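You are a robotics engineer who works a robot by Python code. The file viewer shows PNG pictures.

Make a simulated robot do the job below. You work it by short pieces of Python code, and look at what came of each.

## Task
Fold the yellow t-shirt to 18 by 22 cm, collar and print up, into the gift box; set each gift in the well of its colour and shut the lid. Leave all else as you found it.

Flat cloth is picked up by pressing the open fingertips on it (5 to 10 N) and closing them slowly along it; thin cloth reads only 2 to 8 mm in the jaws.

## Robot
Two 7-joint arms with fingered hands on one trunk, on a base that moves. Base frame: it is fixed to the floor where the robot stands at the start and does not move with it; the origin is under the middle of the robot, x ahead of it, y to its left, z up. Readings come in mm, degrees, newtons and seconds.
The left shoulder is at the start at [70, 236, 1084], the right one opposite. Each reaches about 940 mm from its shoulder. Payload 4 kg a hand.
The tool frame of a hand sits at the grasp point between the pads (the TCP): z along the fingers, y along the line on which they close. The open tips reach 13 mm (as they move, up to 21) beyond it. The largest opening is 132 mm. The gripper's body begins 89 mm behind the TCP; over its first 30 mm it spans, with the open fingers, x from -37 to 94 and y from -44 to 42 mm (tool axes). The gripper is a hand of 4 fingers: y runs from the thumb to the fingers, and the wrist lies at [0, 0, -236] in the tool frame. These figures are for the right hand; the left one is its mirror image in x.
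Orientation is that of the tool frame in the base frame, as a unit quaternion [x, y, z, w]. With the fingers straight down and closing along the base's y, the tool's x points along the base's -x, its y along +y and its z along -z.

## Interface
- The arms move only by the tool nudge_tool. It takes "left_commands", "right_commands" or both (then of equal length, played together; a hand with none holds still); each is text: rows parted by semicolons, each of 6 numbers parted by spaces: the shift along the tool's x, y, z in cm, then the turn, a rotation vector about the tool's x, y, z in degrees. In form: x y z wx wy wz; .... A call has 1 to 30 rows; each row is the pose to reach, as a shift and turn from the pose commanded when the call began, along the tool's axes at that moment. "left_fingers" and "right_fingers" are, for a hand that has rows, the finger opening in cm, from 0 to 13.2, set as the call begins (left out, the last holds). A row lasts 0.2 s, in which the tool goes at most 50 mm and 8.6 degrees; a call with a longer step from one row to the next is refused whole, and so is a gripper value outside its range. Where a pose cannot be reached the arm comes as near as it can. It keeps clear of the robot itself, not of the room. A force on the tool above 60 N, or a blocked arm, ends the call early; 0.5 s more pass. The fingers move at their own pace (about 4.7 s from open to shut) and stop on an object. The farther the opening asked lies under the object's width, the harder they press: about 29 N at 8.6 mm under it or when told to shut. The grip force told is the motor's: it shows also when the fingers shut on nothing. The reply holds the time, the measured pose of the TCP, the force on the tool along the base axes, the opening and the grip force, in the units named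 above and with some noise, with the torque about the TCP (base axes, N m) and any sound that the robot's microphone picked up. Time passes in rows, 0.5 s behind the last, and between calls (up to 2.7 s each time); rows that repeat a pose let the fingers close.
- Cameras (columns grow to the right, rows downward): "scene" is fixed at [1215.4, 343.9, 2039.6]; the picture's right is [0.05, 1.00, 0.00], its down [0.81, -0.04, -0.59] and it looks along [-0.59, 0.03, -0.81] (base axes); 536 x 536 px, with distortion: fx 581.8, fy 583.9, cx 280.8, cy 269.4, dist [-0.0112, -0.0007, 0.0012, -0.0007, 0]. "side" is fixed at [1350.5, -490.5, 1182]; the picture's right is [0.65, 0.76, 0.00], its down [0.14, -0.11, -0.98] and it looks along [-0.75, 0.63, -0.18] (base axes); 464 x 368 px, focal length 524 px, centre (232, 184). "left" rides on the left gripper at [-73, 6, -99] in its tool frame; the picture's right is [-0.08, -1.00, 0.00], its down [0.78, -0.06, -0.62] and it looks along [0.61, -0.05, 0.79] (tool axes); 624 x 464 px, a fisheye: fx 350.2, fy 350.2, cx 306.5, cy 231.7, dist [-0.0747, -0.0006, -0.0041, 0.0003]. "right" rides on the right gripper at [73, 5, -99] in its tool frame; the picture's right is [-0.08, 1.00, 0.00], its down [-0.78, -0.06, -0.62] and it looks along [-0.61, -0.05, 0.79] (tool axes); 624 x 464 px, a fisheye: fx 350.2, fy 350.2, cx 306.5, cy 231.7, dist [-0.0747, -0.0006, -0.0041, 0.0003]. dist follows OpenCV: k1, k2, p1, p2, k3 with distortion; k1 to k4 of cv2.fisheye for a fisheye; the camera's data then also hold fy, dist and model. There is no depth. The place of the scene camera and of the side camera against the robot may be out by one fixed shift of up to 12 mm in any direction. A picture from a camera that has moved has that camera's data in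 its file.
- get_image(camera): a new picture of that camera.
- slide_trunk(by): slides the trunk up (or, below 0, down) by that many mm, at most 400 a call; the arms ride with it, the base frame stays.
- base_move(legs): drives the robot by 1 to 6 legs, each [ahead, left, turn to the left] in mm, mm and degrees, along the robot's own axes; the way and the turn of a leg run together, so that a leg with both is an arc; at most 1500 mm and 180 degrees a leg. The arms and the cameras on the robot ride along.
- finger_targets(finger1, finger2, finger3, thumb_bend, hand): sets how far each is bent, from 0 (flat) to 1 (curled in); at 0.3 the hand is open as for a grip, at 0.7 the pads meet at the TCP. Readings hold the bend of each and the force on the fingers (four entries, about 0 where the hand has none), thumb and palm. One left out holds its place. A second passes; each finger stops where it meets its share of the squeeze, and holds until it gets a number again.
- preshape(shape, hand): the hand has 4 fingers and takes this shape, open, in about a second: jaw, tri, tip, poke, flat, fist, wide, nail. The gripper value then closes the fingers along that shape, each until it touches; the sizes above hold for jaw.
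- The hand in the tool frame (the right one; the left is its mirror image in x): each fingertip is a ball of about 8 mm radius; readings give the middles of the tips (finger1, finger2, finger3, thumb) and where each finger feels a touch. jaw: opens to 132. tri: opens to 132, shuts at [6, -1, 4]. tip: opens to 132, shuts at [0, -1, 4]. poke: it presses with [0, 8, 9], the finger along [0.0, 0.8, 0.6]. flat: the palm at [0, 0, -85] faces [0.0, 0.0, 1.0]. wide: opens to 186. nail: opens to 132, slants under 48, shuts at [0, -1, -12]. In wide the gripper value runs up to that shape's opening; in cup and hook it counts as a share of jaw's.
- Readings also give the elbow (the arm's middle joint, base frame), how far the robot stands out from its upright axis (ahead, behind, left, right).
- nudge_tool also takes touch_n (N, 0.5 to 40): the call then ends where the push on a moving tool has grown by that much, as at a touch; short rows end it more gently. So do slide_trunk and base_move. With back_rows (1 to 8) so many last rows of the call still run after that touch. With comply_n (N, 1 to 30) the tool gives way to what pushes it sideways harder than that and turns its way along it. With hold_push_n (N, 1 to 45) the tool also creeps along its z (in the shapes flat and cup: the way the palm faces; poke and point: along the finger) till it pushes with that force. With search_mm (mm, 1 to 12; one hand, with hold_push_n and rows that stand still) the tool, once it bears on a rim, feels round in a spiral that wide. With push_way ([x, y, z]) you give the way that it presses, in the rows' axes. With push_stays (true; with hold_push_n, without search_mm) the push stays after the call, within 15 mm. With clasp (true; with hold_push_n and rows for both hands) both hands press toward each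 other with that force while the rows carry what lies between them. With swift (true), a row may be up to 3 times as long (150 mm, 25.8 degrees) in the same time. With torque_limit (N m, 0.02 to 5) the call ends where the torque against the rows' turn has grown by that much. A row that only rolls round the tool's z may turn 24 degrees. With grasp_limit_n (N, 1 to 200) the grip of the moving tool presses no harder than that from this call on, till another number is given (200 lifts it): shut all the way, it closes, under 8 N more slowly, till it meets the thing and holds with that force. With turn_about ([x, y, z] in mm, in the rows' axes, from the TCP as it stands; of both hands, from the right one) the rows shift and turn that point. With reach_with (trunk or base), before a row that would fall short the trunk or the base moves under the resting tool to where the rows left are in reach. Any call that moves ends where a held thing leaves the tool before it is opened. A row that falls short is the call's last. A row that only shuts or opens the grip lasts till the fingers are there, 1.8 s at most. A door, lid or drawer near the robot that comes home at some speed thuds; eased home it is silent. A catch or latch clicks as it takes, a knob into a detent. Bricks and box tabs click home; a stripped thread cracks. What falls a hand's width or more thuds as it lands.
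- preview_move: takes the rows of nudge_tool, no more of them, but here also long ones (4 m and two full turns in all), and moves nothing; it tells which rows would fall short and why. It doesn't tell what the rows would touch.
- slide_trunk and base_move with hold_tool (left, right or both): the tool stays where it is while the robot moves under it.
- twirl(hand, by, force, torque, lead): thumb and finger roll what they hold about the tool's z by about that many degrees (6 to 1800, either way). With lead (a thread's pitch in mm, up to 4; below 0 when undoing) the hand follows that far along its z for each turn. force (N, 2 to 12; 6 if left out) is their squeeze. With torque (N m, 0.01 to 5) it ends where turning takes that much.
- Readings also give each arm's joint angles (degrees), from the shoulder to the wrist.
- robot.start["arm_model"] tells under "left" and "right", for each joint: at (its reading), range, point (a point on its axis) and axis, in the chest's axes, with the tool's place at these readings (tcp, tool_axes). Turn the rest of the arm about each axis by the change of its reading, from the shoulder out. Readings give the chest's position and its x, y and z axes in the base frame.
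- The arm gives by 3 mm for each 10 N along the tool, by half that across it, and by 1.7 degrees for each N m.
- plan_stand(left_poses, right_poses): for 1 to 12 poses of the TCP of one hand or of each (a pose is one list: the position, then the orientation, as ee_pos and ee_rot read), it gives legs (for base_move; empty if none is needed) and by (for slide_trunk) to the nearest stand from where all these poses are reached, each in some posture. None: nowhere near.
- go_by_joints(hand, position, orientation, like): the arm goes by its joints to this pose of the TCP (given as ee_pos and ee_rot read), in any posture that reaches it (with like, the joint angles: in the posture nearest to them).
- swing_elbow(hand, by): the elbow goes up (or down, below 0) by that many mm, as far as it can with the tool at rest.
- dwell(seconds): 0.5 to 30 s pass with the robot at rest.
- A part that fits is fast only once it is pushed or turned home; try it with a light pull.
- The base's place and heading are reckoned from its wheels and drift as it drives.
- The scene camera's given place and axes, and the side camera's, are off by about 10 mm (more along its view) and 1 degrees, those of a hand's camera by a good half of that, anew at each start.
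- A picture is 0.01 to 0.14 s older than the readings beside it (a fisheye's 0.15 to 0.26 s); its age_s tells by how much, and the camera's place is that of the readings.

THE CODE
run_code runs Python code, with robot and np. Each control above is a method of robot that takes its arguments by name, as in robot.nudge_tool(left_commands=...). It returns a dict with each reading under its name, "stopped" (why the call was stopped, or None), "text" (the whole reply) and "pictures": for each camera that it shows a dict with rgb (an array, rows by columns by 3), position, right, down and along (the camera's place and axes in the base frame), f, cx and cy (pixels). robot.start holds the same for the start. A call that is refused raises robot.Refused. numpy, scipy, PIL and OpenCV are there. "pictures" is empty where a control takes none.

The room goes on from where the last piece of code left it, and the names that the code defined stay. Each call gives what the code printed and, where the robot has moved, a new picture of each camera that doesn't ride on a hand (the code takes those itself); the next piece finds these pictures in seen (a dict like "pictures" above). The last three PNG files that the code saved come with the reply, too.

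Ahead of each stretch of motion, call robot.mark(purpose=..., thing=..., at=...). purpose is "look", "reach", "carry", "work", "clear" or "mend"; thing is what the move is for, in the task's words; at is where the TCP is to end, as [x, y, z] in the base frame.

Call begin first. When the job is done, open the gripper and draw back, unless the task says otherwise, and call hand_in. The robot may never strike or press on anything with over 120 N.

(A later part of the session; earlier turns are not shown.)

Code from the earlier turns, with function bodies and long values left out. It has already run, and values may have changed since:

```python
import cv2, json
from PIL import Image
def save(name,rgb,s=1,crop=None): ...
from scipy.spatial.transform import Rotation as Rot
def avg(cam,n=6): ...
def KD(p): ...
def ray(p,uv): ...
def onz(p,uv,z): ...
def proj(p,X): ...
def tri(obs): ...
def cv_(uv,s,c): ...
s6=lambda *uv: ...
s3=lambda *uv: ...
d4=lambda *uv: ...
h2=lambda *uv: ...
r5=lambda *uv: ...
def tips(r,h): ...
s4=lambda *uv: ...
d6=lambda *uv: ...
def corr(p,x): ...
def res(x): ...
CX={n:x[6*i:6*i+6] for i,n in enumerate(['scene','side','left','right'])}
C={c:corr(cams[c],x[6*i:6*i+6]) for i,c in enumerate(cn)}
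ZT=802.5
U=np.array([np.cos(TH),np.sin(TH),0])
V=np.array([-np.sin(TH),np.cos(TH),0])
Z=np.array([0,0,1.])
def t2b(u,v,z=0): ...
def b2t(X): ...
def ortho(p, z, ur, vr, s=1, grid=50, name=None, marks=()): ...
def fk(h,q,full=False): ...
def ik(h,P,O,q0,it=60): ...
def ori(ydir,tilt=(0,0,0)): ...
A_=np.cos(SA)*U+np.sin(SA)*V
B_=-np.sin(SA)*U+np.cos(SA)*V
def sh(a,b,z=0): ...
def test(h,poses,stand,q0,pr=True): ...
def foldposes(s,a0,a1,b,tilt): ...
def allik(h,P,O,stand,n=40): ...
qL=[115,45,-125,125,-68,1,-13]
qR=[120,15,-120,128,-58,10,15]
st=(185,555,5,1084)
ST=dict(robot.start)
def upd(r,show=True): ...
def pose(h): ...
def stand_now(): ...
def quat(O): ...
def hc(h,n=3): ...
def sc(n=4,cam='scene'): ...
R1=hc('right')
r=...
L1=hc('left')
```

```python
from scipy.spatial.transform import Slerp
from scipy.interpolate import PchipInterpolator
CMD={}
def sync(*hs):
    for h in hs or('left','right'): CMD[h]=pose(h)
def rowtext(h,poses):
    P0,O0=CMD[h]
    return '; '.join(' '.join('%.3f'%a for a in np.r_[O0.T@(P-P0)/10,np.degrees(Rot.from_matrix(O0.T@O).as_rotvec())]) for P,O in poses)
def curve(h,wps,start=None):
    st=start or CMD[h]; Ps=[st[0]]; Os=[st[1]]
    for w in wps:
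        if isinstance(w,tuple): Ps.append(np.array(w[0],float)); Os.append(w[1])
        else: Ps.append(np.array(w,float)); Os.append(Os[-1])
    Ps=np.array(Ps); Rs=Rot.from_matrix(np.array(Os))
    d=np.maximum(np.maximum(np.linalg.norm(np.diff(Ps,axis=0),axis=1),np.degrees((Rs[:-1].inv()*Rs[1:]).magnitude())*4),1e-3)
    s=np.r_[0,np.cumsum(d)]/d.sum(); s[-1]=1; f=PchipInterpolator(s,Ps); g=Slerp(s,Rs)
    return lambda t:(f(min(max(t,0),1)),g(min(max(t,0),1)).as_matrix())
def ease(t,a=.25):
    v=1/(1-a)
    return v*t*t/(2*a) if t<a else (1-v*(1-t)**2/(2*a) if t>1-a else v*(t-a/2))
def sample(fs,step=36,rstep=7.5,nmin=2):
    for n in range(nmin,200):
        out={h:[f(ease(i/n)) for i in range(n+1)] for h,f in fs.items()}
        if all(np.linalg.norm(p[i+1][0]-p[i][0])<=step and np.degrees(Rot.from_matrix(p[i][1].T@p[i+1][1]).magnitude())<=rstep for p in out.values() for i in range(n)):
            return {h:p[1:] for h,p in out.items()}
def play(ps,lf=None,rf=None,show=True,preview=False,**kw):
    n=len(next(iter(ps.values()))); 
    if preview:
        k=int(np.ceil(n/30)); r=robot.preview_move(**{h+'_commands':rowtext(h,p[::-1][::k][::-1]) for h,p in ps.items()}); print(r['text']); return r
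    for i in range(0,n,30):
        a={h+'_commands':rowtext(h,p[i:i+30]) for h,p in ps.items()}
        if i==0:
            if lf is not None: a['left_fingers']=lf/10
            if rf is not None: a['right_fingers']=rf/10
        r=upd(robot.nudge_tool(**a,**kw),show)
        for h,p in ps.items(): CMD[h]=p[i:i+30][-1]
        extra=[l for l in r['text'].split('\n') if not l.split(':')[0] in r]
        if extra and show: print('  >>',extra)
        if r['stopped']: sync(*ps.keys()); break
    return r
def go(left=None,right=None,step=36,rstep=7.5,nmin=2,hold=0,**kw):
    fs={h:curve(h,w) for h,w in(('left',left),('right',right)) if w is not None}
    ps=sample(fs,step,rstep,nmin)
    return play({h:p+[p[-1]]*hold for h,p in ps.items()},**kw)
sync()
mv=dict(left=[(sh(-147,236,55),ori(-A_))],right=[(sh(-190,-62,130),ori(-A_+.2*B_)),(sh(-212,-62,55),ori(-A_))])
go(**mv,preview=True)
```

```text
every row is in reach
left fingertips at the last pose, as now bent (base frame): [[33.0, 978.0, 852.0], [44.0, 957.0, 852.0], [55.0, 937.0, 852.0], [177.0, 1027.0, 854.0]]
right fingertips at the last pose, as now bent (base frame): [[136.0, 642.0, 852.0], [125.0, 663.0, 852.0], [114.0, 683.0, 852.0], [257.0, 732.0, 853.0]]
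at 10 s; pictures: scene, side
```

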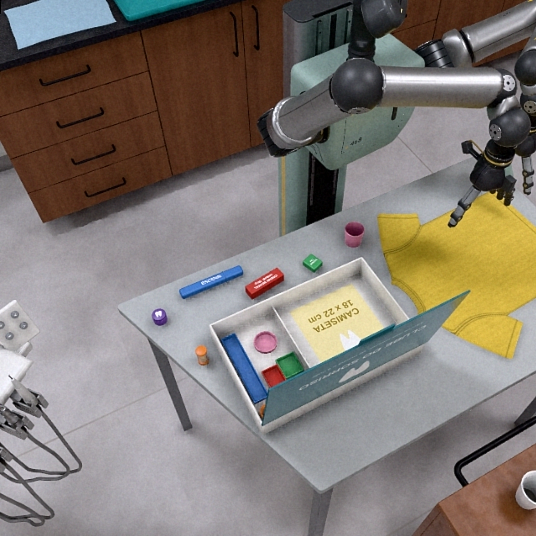

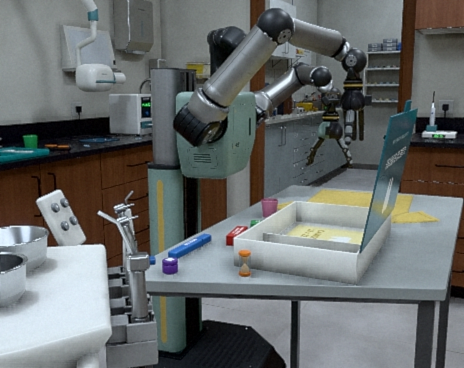

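```python
robot.mark(purpose='reach',thing='yellow t-shirt, near sleeve and hem corner',at=sh(-212,-62,20).tolist())
r=go(**mv,lf=32,rf=32,nmin=17)
print(ST['left_fingertips'],ST['right_fingertips'])
L2=hc('left');R2=hc('right')
def draw(p,X,name,s=2,crop=None):
    c=crop or (0,0,p['rgb'].shape[1],p['rgb'].shape[0])
    im=np.array(Image.fromarray(p['rgb']).crop(c).resize((int((c[2]-c[0])*s),int((c[3]-c[1])*s)),Image.LANCZOS))
    if len(X):
      for uv in proj(p,X):
        q=((uv-np.array(c[:2])+.5)*s-.5)
        if np.all(np.abs(q)<1e4): cv2.circle(im,tuple(int(round(a)) for a in q),2,(255,0,255),-1)
    Image.fromarray(im).save(name)
draw(L2,tips(ST,'left'),'l.png');draw(R2,tips(ST,'right'),'r.png')
a=ortho(L2,ZT+2,(350,700),(700,1000),2);b=ortho(R2,ZT+2,(350,700),(400,700),2)
Image.fromarray(np.hstack([a,b])).save('d.png')
```

```text
t 14.2 stopped None
  left [518.2 852.  857.4] F [-0.2  0.2  0.1] w 33.2 g 0.0 q [ 140.   59. -128.  140.  -75.   19.  -17.]
  right [468.5 552.1 856.1] F [0.  0.1 0.2] w 32.0 g 0.1 q [ 135.   10. -108.  139.  -50.   22.   42.]
[[-22.9, 24.3, 4.7], [0.1, 24.2, 5.7], [23.0, 23.8, 5.3], [-1.1, -24.7, 3.2]] [[22.8, 24.0, 4.7], [-0.6, 24.4, 5.0], [-22.8, 24.2, 4.6], [0.6, -25.0, 2.6]]
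at 14 s; pictures: scene, side, l.png, r.png, d.png
```

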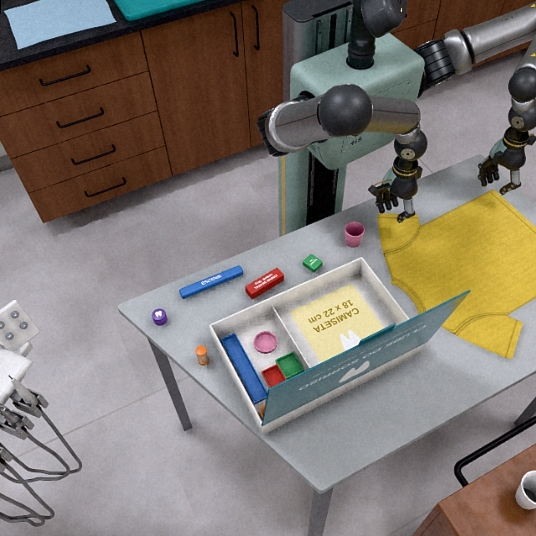

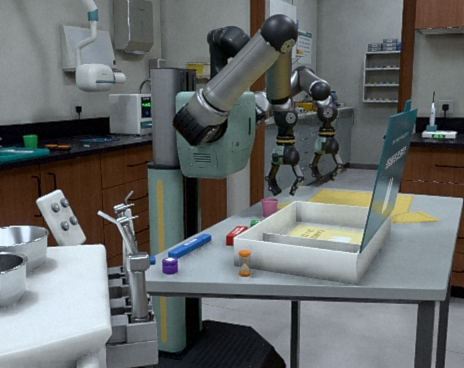

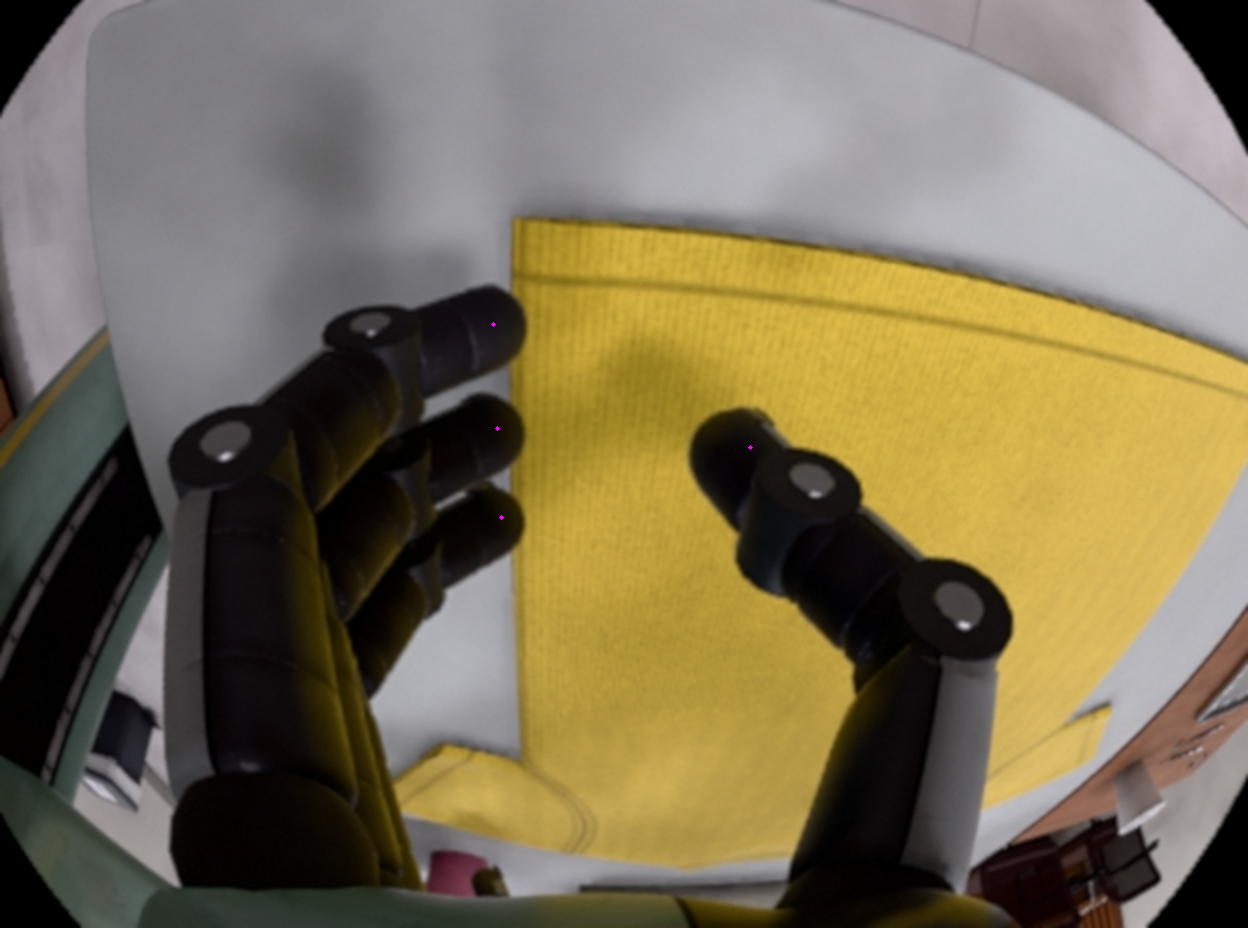

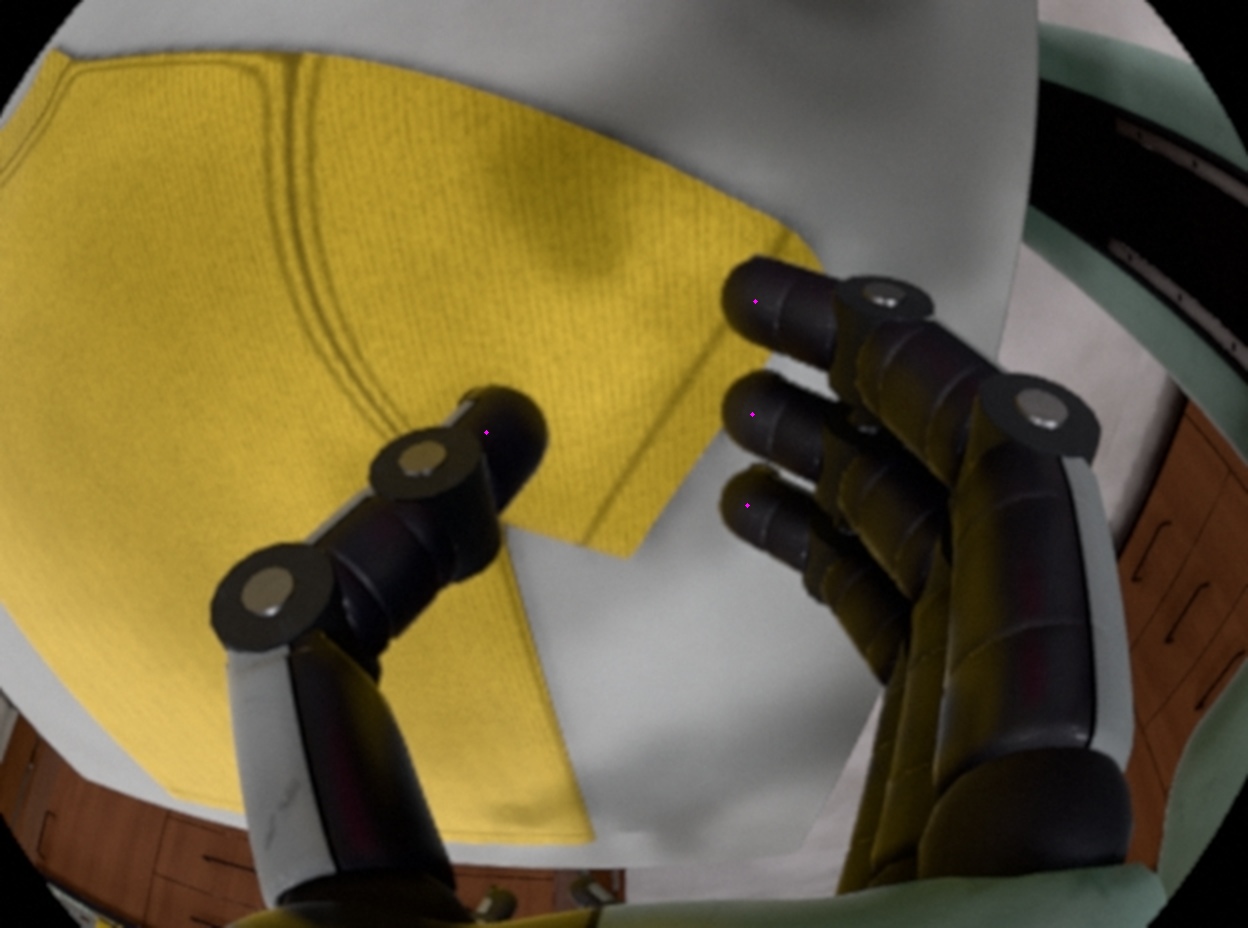

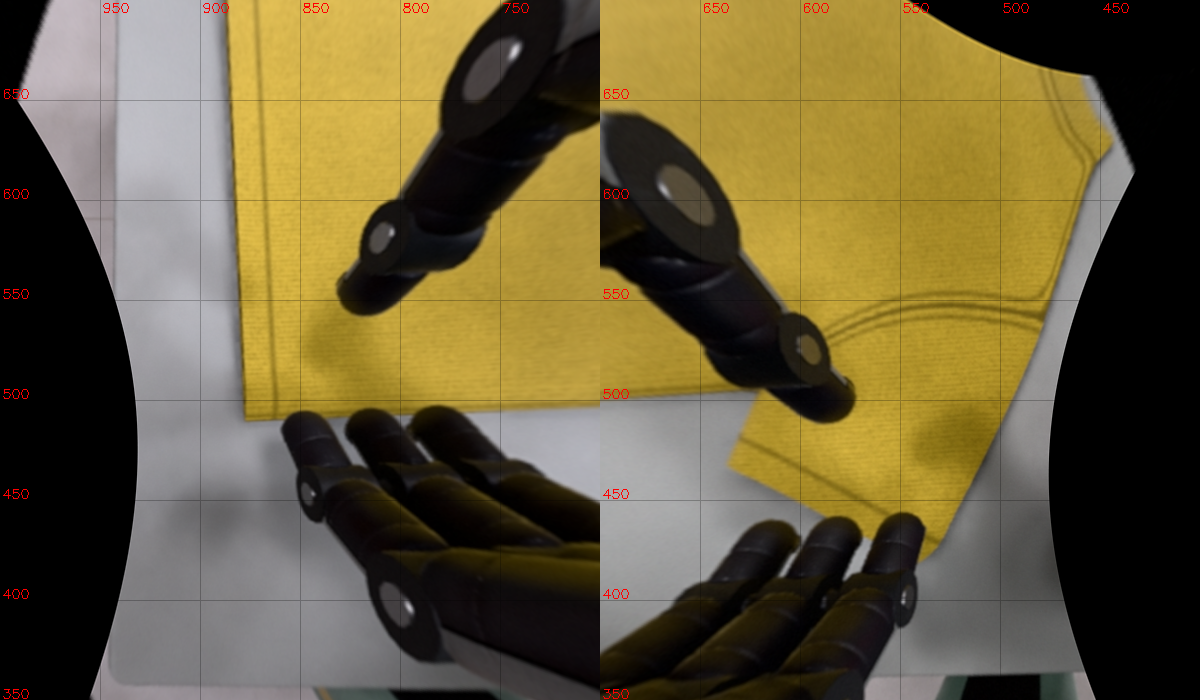

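```python
O0=ori(-A_)
r=go(left=[(t2b(519.5,850,823),O0)],right=[(t2b(465.5,551,823),O0)],step=12,nmin=4)
r=play({h:[CMD[h]]*7 for h in('left','right')},hold_push_n=7)
print(r['text'])
L3=hc('left');R3=hc('right')
draw(L3,tips(ST,'left'),'l.png',2,(100,80,500,330));draw(R3,tips(ST,'right'),'r.png',2,(100,80,500,330))
```

```text
t 15.8 stopped None
  left [519.7 849.8 822.9] F [0.2 0.1 0.1] w 33.2 g 0.2 q [ 135.   58. -132.  140.  -72.   13.  -16.]
  right [465.7 550.7 822.4] F [0.  0.1 0. ] w 32.0 g 0.0 q [ 130.    7. -111.  139.  -50.   15.   43.]
t 17.7 stopped None
  left [520.2 849.3 815.5] F [-0.5  0.8  8.9] w 31.2 g 0.0 q [ 134.   57. -132.  140.  -71.   11.  -16.]
  right [465.4 550.7 816.3] F [-1.5 -0.8  8.5] w 32.0 g 0.0 q [ 129.    6. -112.  139.  -50.   14.   42.]
time: 17.7
left_ee_pos: [112.5, 989.6, 815.5]
left_ee_rot: [0.856, -0.517, 0.002, -0.002]
left_contact_force: [-0.8, 0.5, 8.9]
left_mean force: [-0.58, 0.16, 3.87]
left_moment: [0.01, 0.12, -0.01]
left_width: 31.2
left_grip_force: 0.0
left_shape: jaw
left_bend: [0.6, 0.6, 0.6, 0.61]
left_finger forces: [0.1, 0.1, 0.1, 0.0, 0.0, 0.0]
left_fingertips: [[-22.9, 24.3, 4.7], [0.1, 24.2, 5.7], [23.0, 23.8, 5.3], [0.2, -25.2, 3.8]]
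left_joint angles: [133.7, 57.3, -131.9, 139.9, -70.9, 11.4, -16.5]
left_elbow: [-121.0, 1132.0, 1213.1]
right_ee_pos: [189.1, 695.8, 816.3]
right_ee_rot: [0.857, -0.516, -0.002, 0.0]
right_contact_force: [-1.0, -1.3, 8.5]
right_mean force: [-0.57, -0.51, 4.01]
right_moment: [0.05, 0.0, 0.02]
right_width: 32.0
right_grip_force: 0.0
right_shape: jaw
right_bend: [0.6, 0.6, 0.61, 0.6]
right_finger forces: [0.0, 0.0, 0.1, 0.1, 0.0, 0.1]
right_fingertips: [[22.8, 24.0, 4.7], [-0.6, 24.4, 5.0], [-22.8, 24.2, 4.6], [0.2, -25.0, 4.0]]
right_joint angles: [129.4, 6.4, -111.9, 139.1, -49.9, 14.0, 42.5]
right_elbow: [359.9, 532.9, 1296.0]
left joints allow a turn about the tool's z of: [150.0, -190.0]
right joints allow a turn about the tool's z of: [130.0, -210.0]
trunk travel left (down, up): [-563.0, 377.0]
robot x, y, heading: [-62.4, 569.8, 30.5]
stands out: [430.0, 290.0, 590.0, 330.0]
chest position: [-62.1, 571.3, 1084.2]
chest axes: [[0.8627, 0.5057, -0.0015], [-0.5057, 0.8627, -0.0008], [0.0009, 0.0015, 1.0]]
at 18 s; pictures: scene, side, l.png, r.png
```

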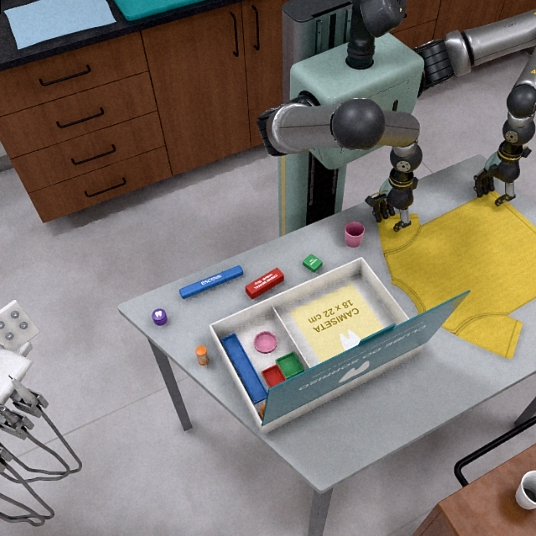

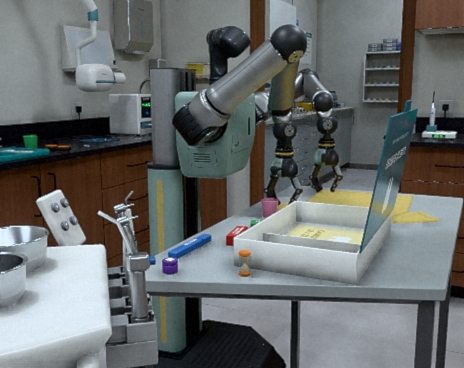

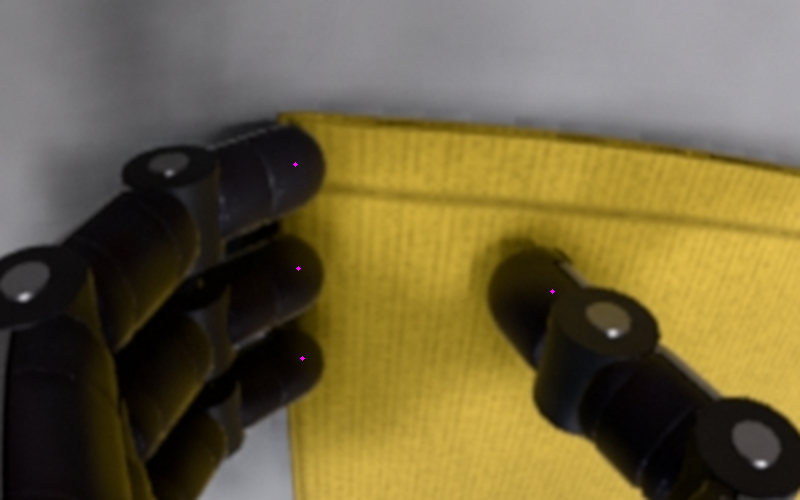

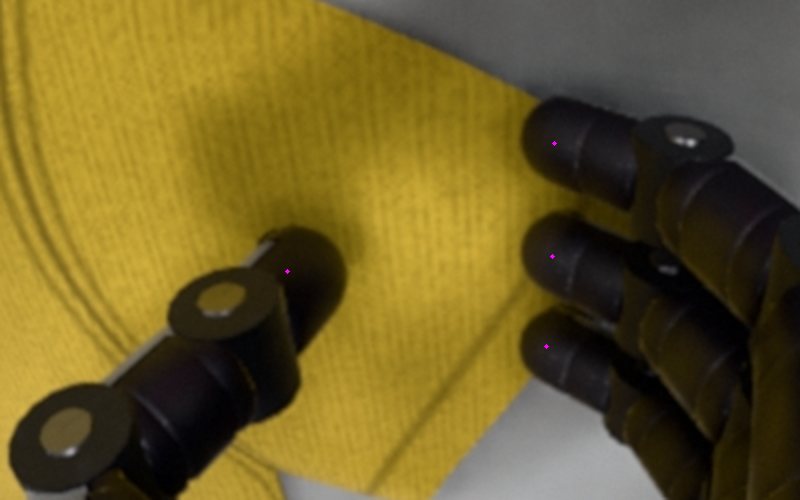

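```python
def syncF(*hs):
    for h in hs or('left','right'):
        P,O=pose(h); F=np.array(ST[h+'_contact_force']); z=O[:,2]; Fa=(F@z)*z
        CMD[h]=(P-.3*Fa-.15*(F-Fa),O)
syncF()
robot.mark(purpose='work',thing='yellow t-shirt, pinch near side',at=(CMD['right'][0]+14*A_).tolist())
fr=[1/6,2/6,3/6,4/6,5/6,1,1,1,1,1]
r=play({h:[(CMD[h][0]+14*f*A_,CMD[h][1]) for f in fr] for h in('left','right')},lf=0,rf=0,hold_push_n=7)
for h in('left','right'): print(ST[h+'_fingertips'],ST[h+'_finger forces'])
L3=hc('left');R3=hc('right')
draw(L3,[],'l.png',2);draw(R3,[],'r.png',2)
```

```text
t 20.2 stopped None
  left [534.  849.4 816.5] F [ 1.  -1.   6.2] w 0.0 g 28.8 q [ 133.   56. -131.  137.  -71.   12.  -18.]
  right [480.4 551.5 817.2] F [2.1 1.  8. ] w 0.0 g 29.4 q [ 129.    7. -113.  137.  -50.   15.   40.]
[[-23.3, -10.1, -1.3], [-0.2, 10.7, 6.3], [22.9, -6.3, 1.1], [-0.3, -6.5, 3.2]] [0.0, 0.1, 0.1, 0.0, 0.0, 0.0]
[[23.7, -12.8, -2.4], [0.6, 10.6, 6.7], [-22.6, -7.7, 0.0], [0.8, -5.6, 2.9]] [0.0, 0.0, 0.0, 0.1, 0.0, 0.0]
at 20 s; pictures: scene, side, l.png, r.png
```

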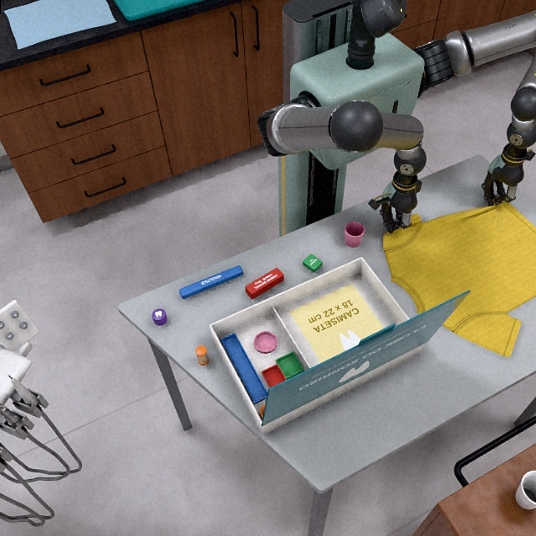

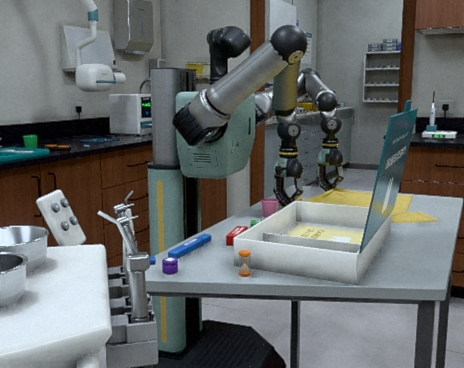

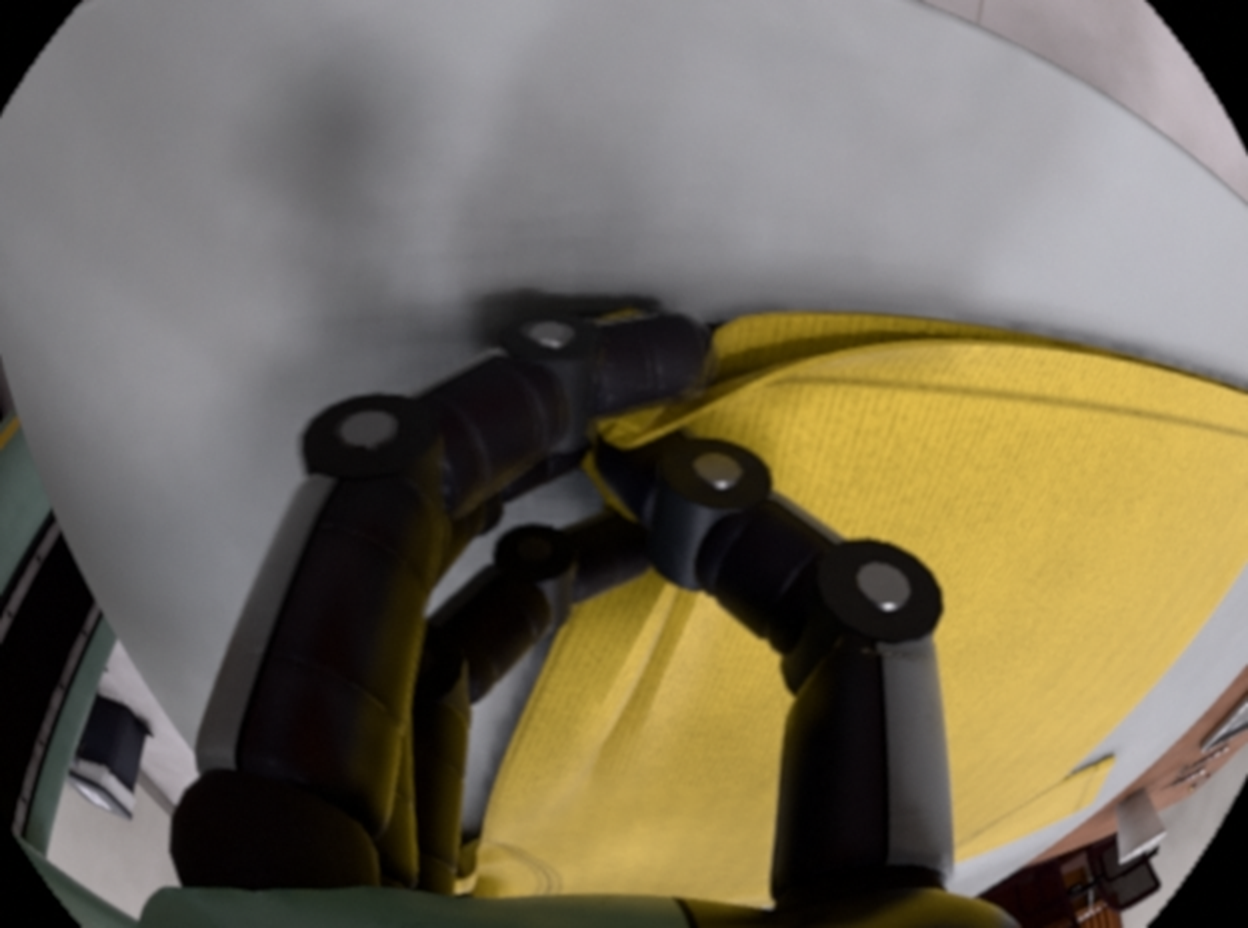

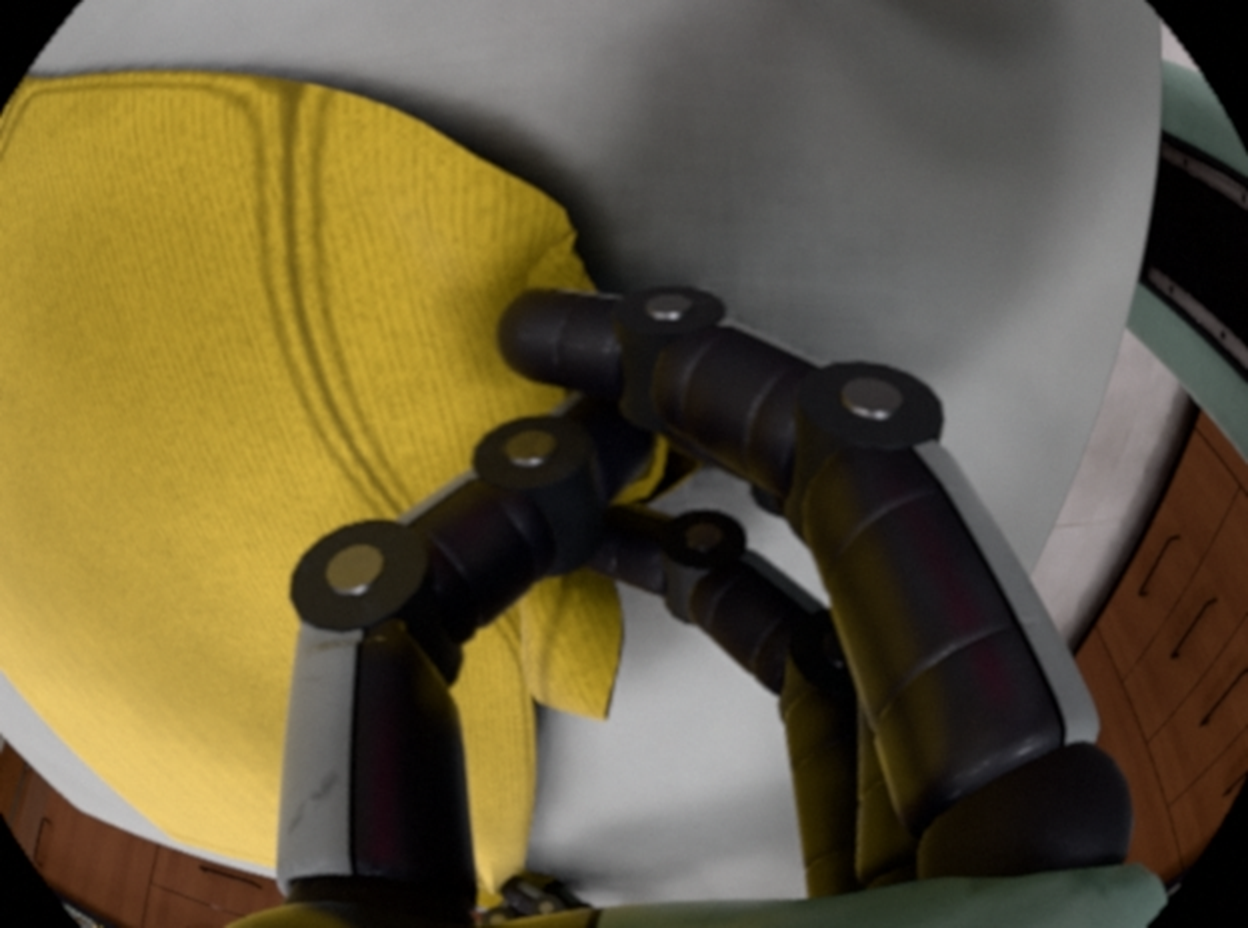

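```python
syncF()
G0={h:pose(h)[0] for h in('left','right')}
# arc about the fold line: (distance grip->fold line at start, apex height, distance at the end, end height)
ARC={'left':(31,40,34,22),'right':(104.5,100,107,22)}
def arcpose(h,t,s=1,tilt=20,Aa=None,Bb=None,sp=0):
    Aa=A_ if Aa is None else Aa; Bb=B_ if Bb is None else Bb
    d0,H,d1,z1=ARC[h]; th=np.pi*t; z0=G0[h][2]-ZT
    x=d0-d0*np.cos(th) if t<.5 else d0-d1*np.cos(th)
    zb=z0 if t<.5 else z1
    z=zb+(H-zb)*np.sin(th)
    P=G0[h]+s*x*Aa+(z-z0)*Z+(sp if h=='left' else -sp)*Bb*min(1,2*t)
    return P,ori(-Aa,s*Bb*tilt*t)
robot.mark(purpose='work',thing='yellow t-shirt, fold near side in',at=arcpose('right',1)[0].tolist())
ps=sample({h:(lambda t,h=h:arcpose(h,.5*t,sp=2)) for h in G0},step=20)
r=play(ps)
L3=hc('left');R3=hc('right');S1=sc()
draw(L3,[],'l.png',1.5);draw(R3,[],'r.png',1.5);draw(S1,[],'s.png',5,(340,150,536,370))
```

```text
t 23.2 stopped None
  left [564.5 853.1 841.8] F [ 0.1  0.  -0.2] w 0.0 g 28.7 q [ 131.   48. -130.  122.  -74.   27.  -26.]
  right [584.1 554.6 902.6] F [-0.2  0.3 -0.1] w 0.0 g 29.1 q [ 134.   14. -118.  114.  -55.   42.   13.]
at 24 s; pictures: scene, side, l.png, r.png, s.png
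```

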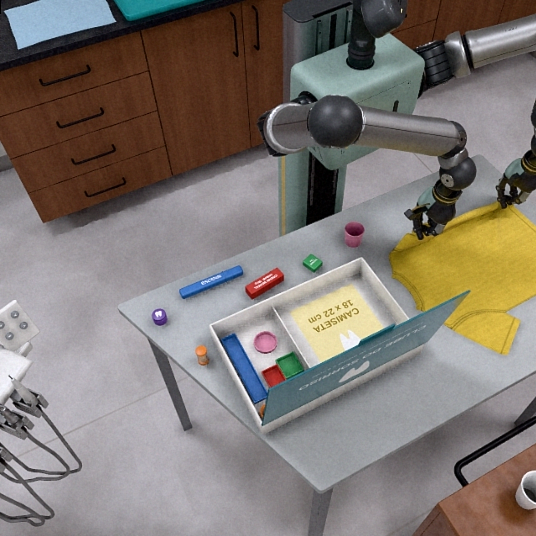

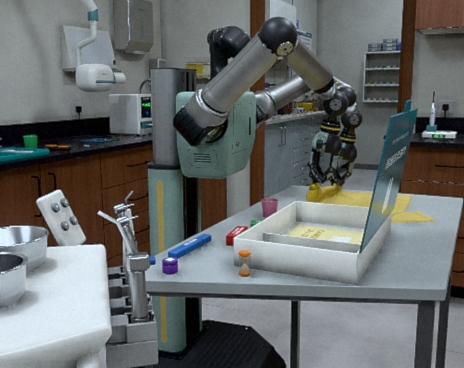

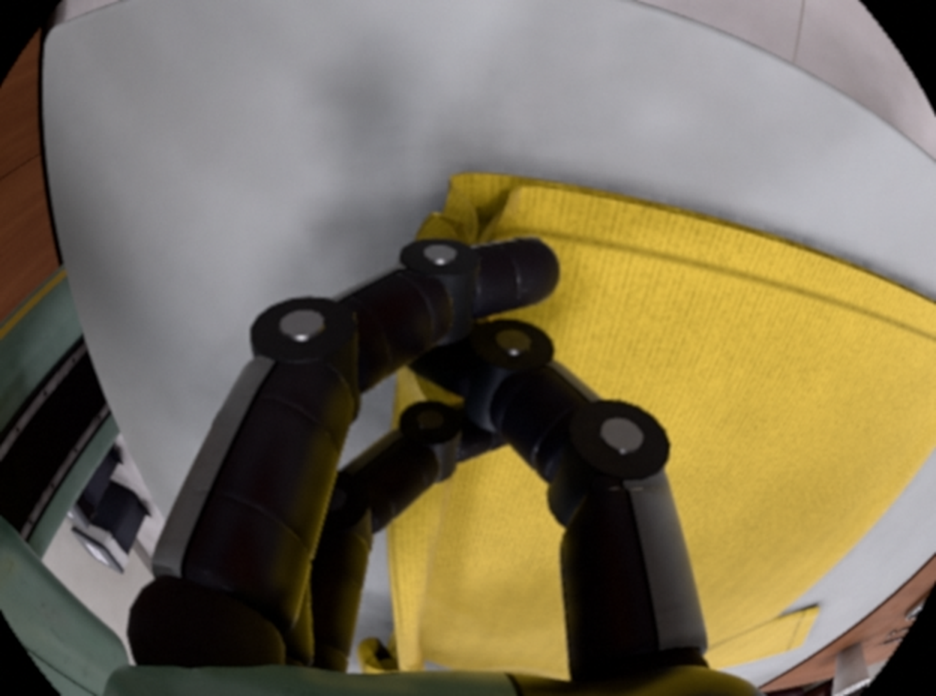

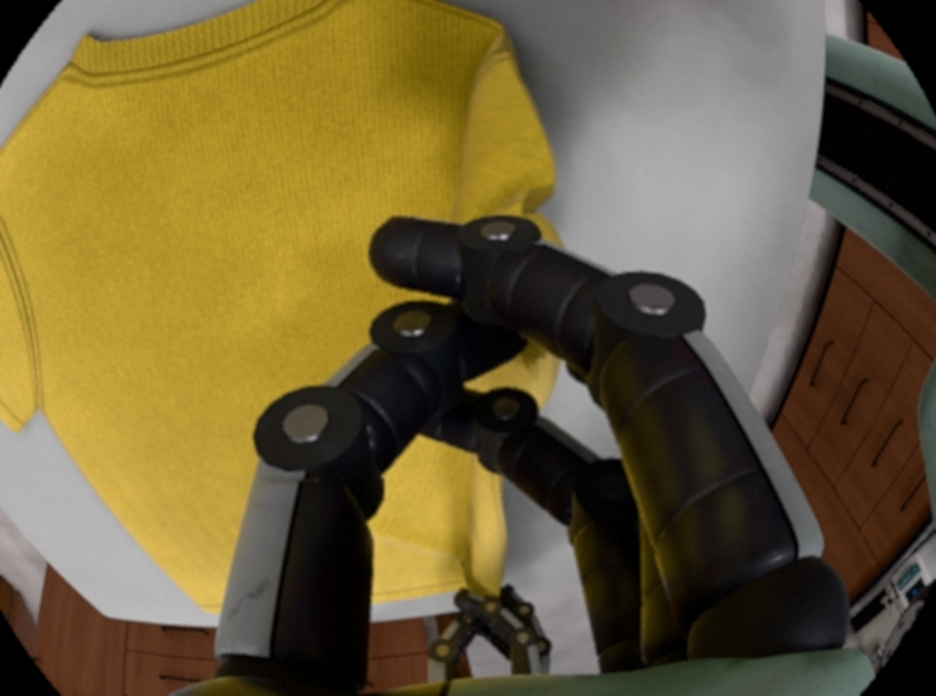

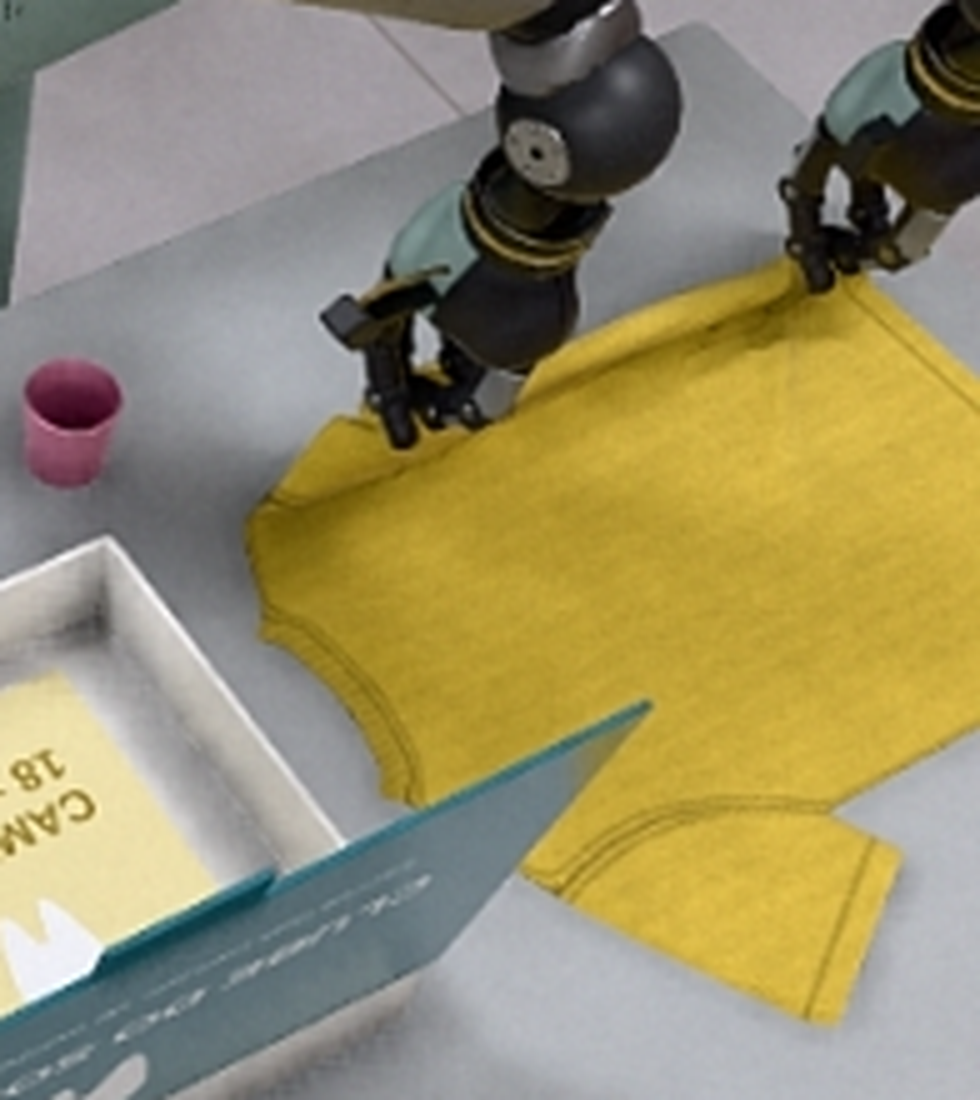

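```python
for h in('left','right'): print(ST[h+'_fingertips'],ST[h+'_finger forces'],ST[h+'_bend'])
D1=sc(10,'side');S1=sc(10)
draw(D1,[],'d.png',10,(280,140,390,220))
ortho(S1,ZT+2,(400,1000),(400,1000),2,name='s.png')
g=lambda p,c,s:np.array(Image.fromarray((255*(p['rgb']/255.)**.6).astype(np.uint8)).crop(c).resize(((c[2]-c[0])*s,(c[3]-c[1])*s),Image.LANCZOS))
Image.fromarray(np.vstack([np.hstack([g(L3,(220,100,400,340),3),g(R3,(240,100,420,340),3)]),np.hstack([g(L3,(200,400,290,464),6),g(R3,(280,380,370,444),6)])])).save('l.png')
```

```text
[[-23.5, -14.6, -2.3], [-0.3, 17.2, 9.9], [22.5, -15.1, -1.7], [0.1, 5.1, 0.0]] [0.0, 0.1, 0.1, 0.0, 0.1, 0.0] [0.79, 0.63, 0.8, 0.91]
[[23.1, -13.8, -2.0], [0.6, 15.1, 9.9], [-23.5, -13.8, -2.4], [0.0, 4.0, 0.3]] [0.0, 0.0, 0.0, 0.0, 0.0, 0.1] [0.8, 0.64, 0.8, 0.91]
at 24 s; pictures: d.png, s.png, l.png
```

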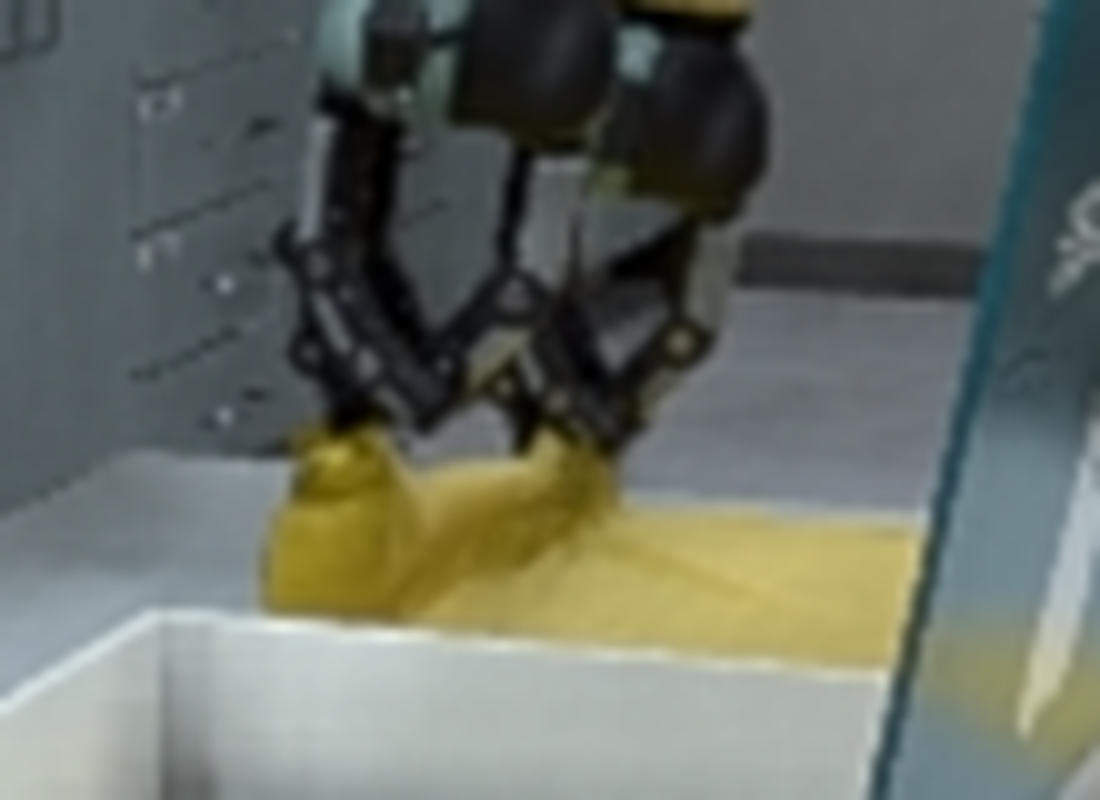

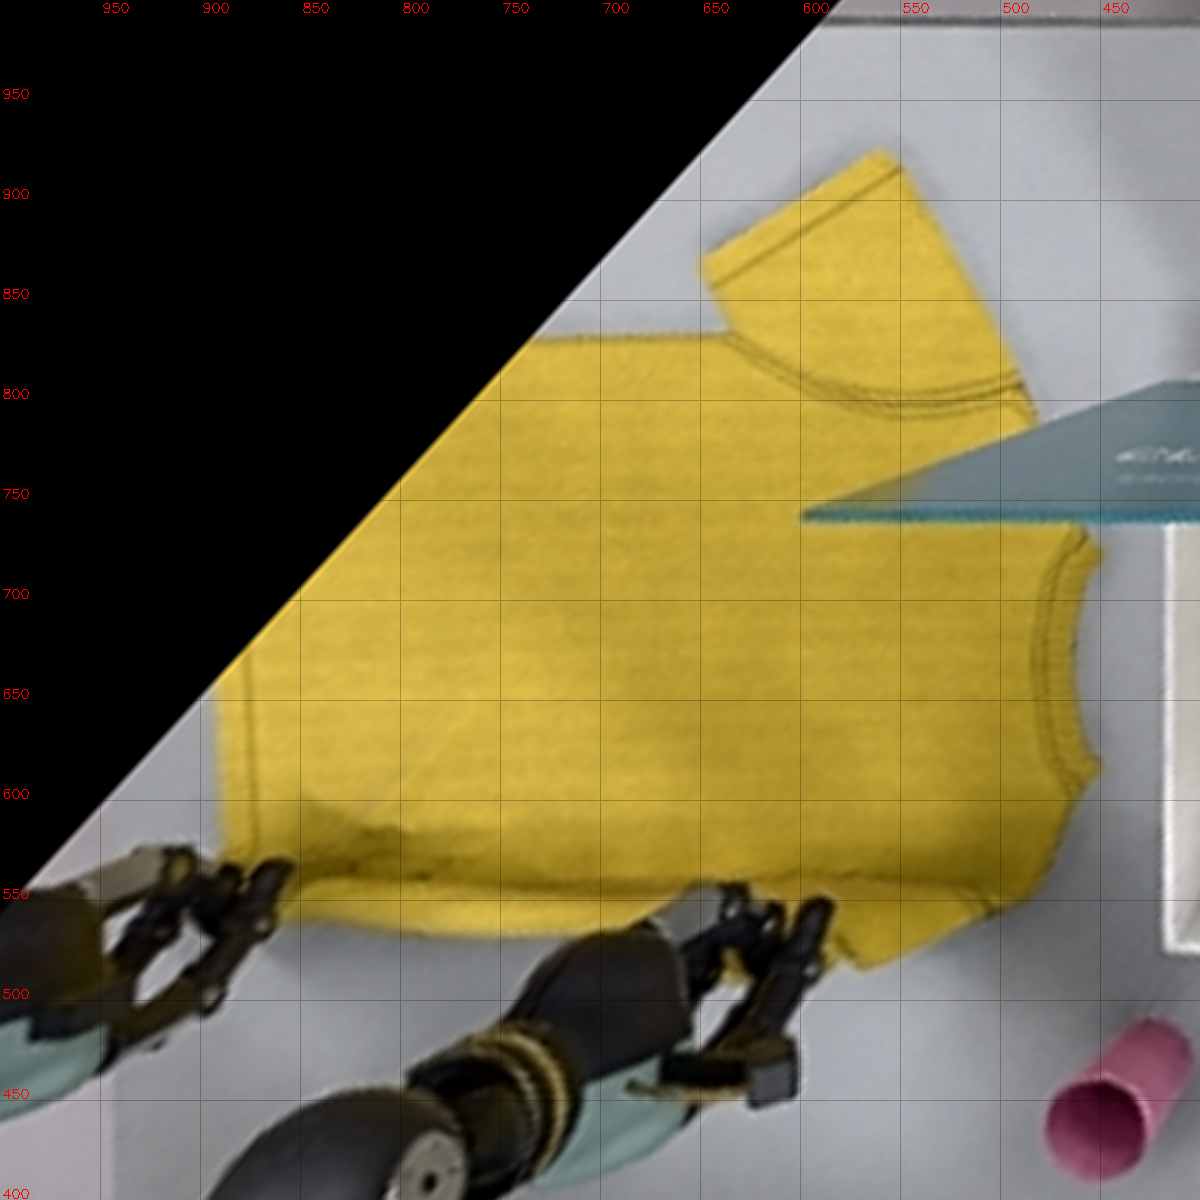

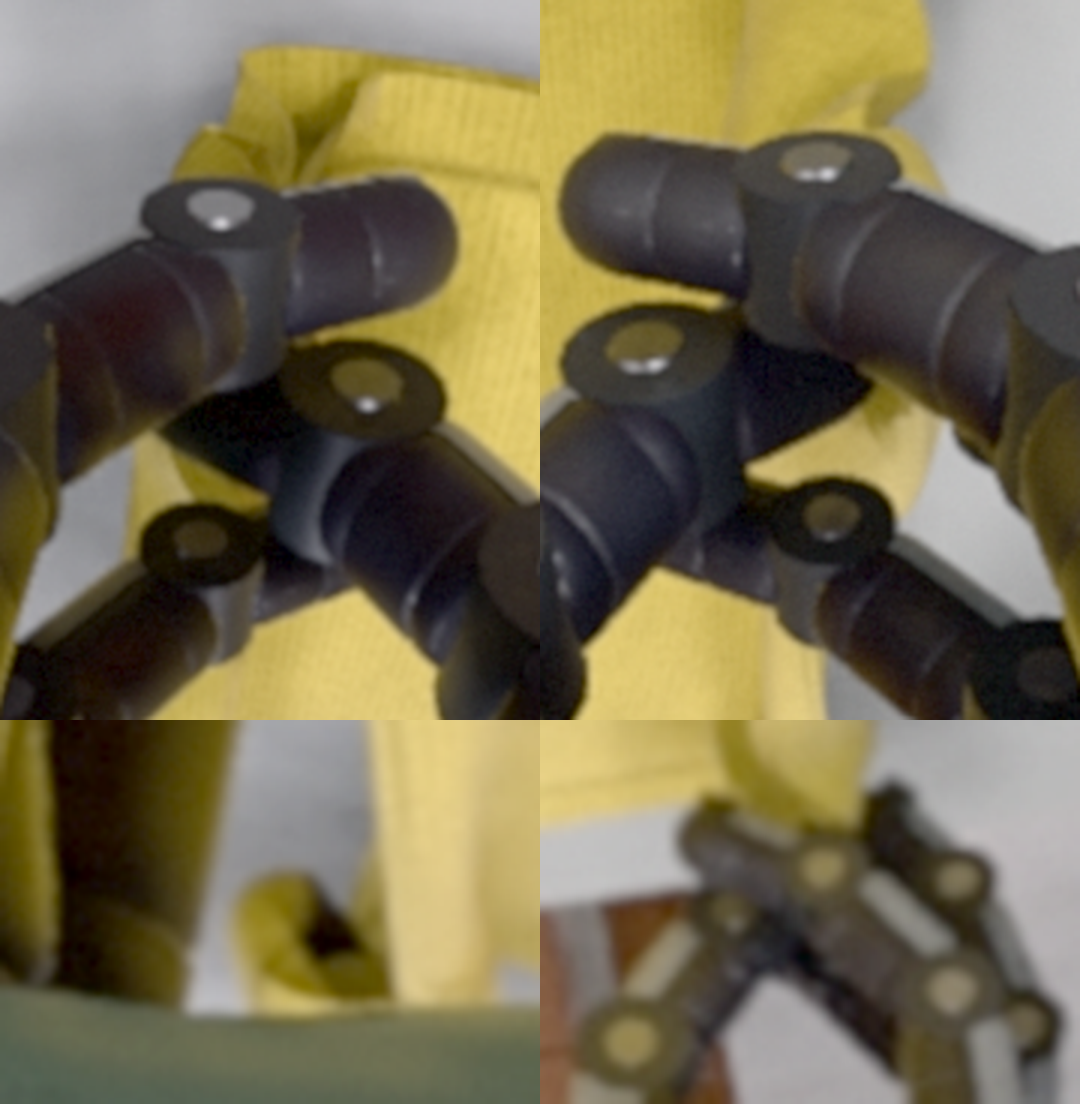

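```python
ex={'left':8*U+2*V,'right':3*U+6*V}
def f2(h,t):
    P,O=arcpose(h,.5+.5*t,sp=2); return P+ex[h]*t+3*t*Z,O
r=play(sample({h:(lambda t,h=h:f2(h,t)) for h in G0},step=20))
def look(n=3):
    global L3,R3,S1
    L3=hc('left',n);R3=hc('right',n);S1=sc(n+2)
    Image.fromarray(cv2.resize(np.vstack([L3['rgb'],R3['rgb']]),None,fx=1.5,fy=1.5,interpolation=cv2.INTER_CUBIC)).save('l.png')
look()
ortho(S1,ZT+4,(450,1000),(400,950),2,name='s.png')
a=ortho(L3,ZT+4,(480,900),(600,950),1.8);b=ortho(R3,ZT+4,(480,900),(420,770),1.8)
Image.fromarray(np.hstack([a,b])).save('d.png')
for h in('left','right'): print(ST[h+'_fingertips'])
```

```text
t 26.2 stopped None
  left [606.8 857.3 826.7] F [ 0.3 -0.3  0.3] w 0.0 g 29.7 q [ 124.   36. -134.  103.  -76.   38.  -38.]
  right [694.2 565.3 827.3] F [-0.7 -0.1 -0.9] w 0.0 g 28.8 q [ 120.    0. -133.   80.  -56.   55.  -10.]
[[-23.5, -14.6, -2.3], [-0.3, 17.2, 9.9], [22.5, -15.1, -1.7], [0.1, 5.1, 0.0]]
[[23.1, -13.8, -2.0], [0.6, 15.1, 9.9], [-23.5, -13.8, -2.4], [-1.0, 5.2, 0.3]]
at 26 s; pictures: scene, side, l.png, s.png, d.png
```

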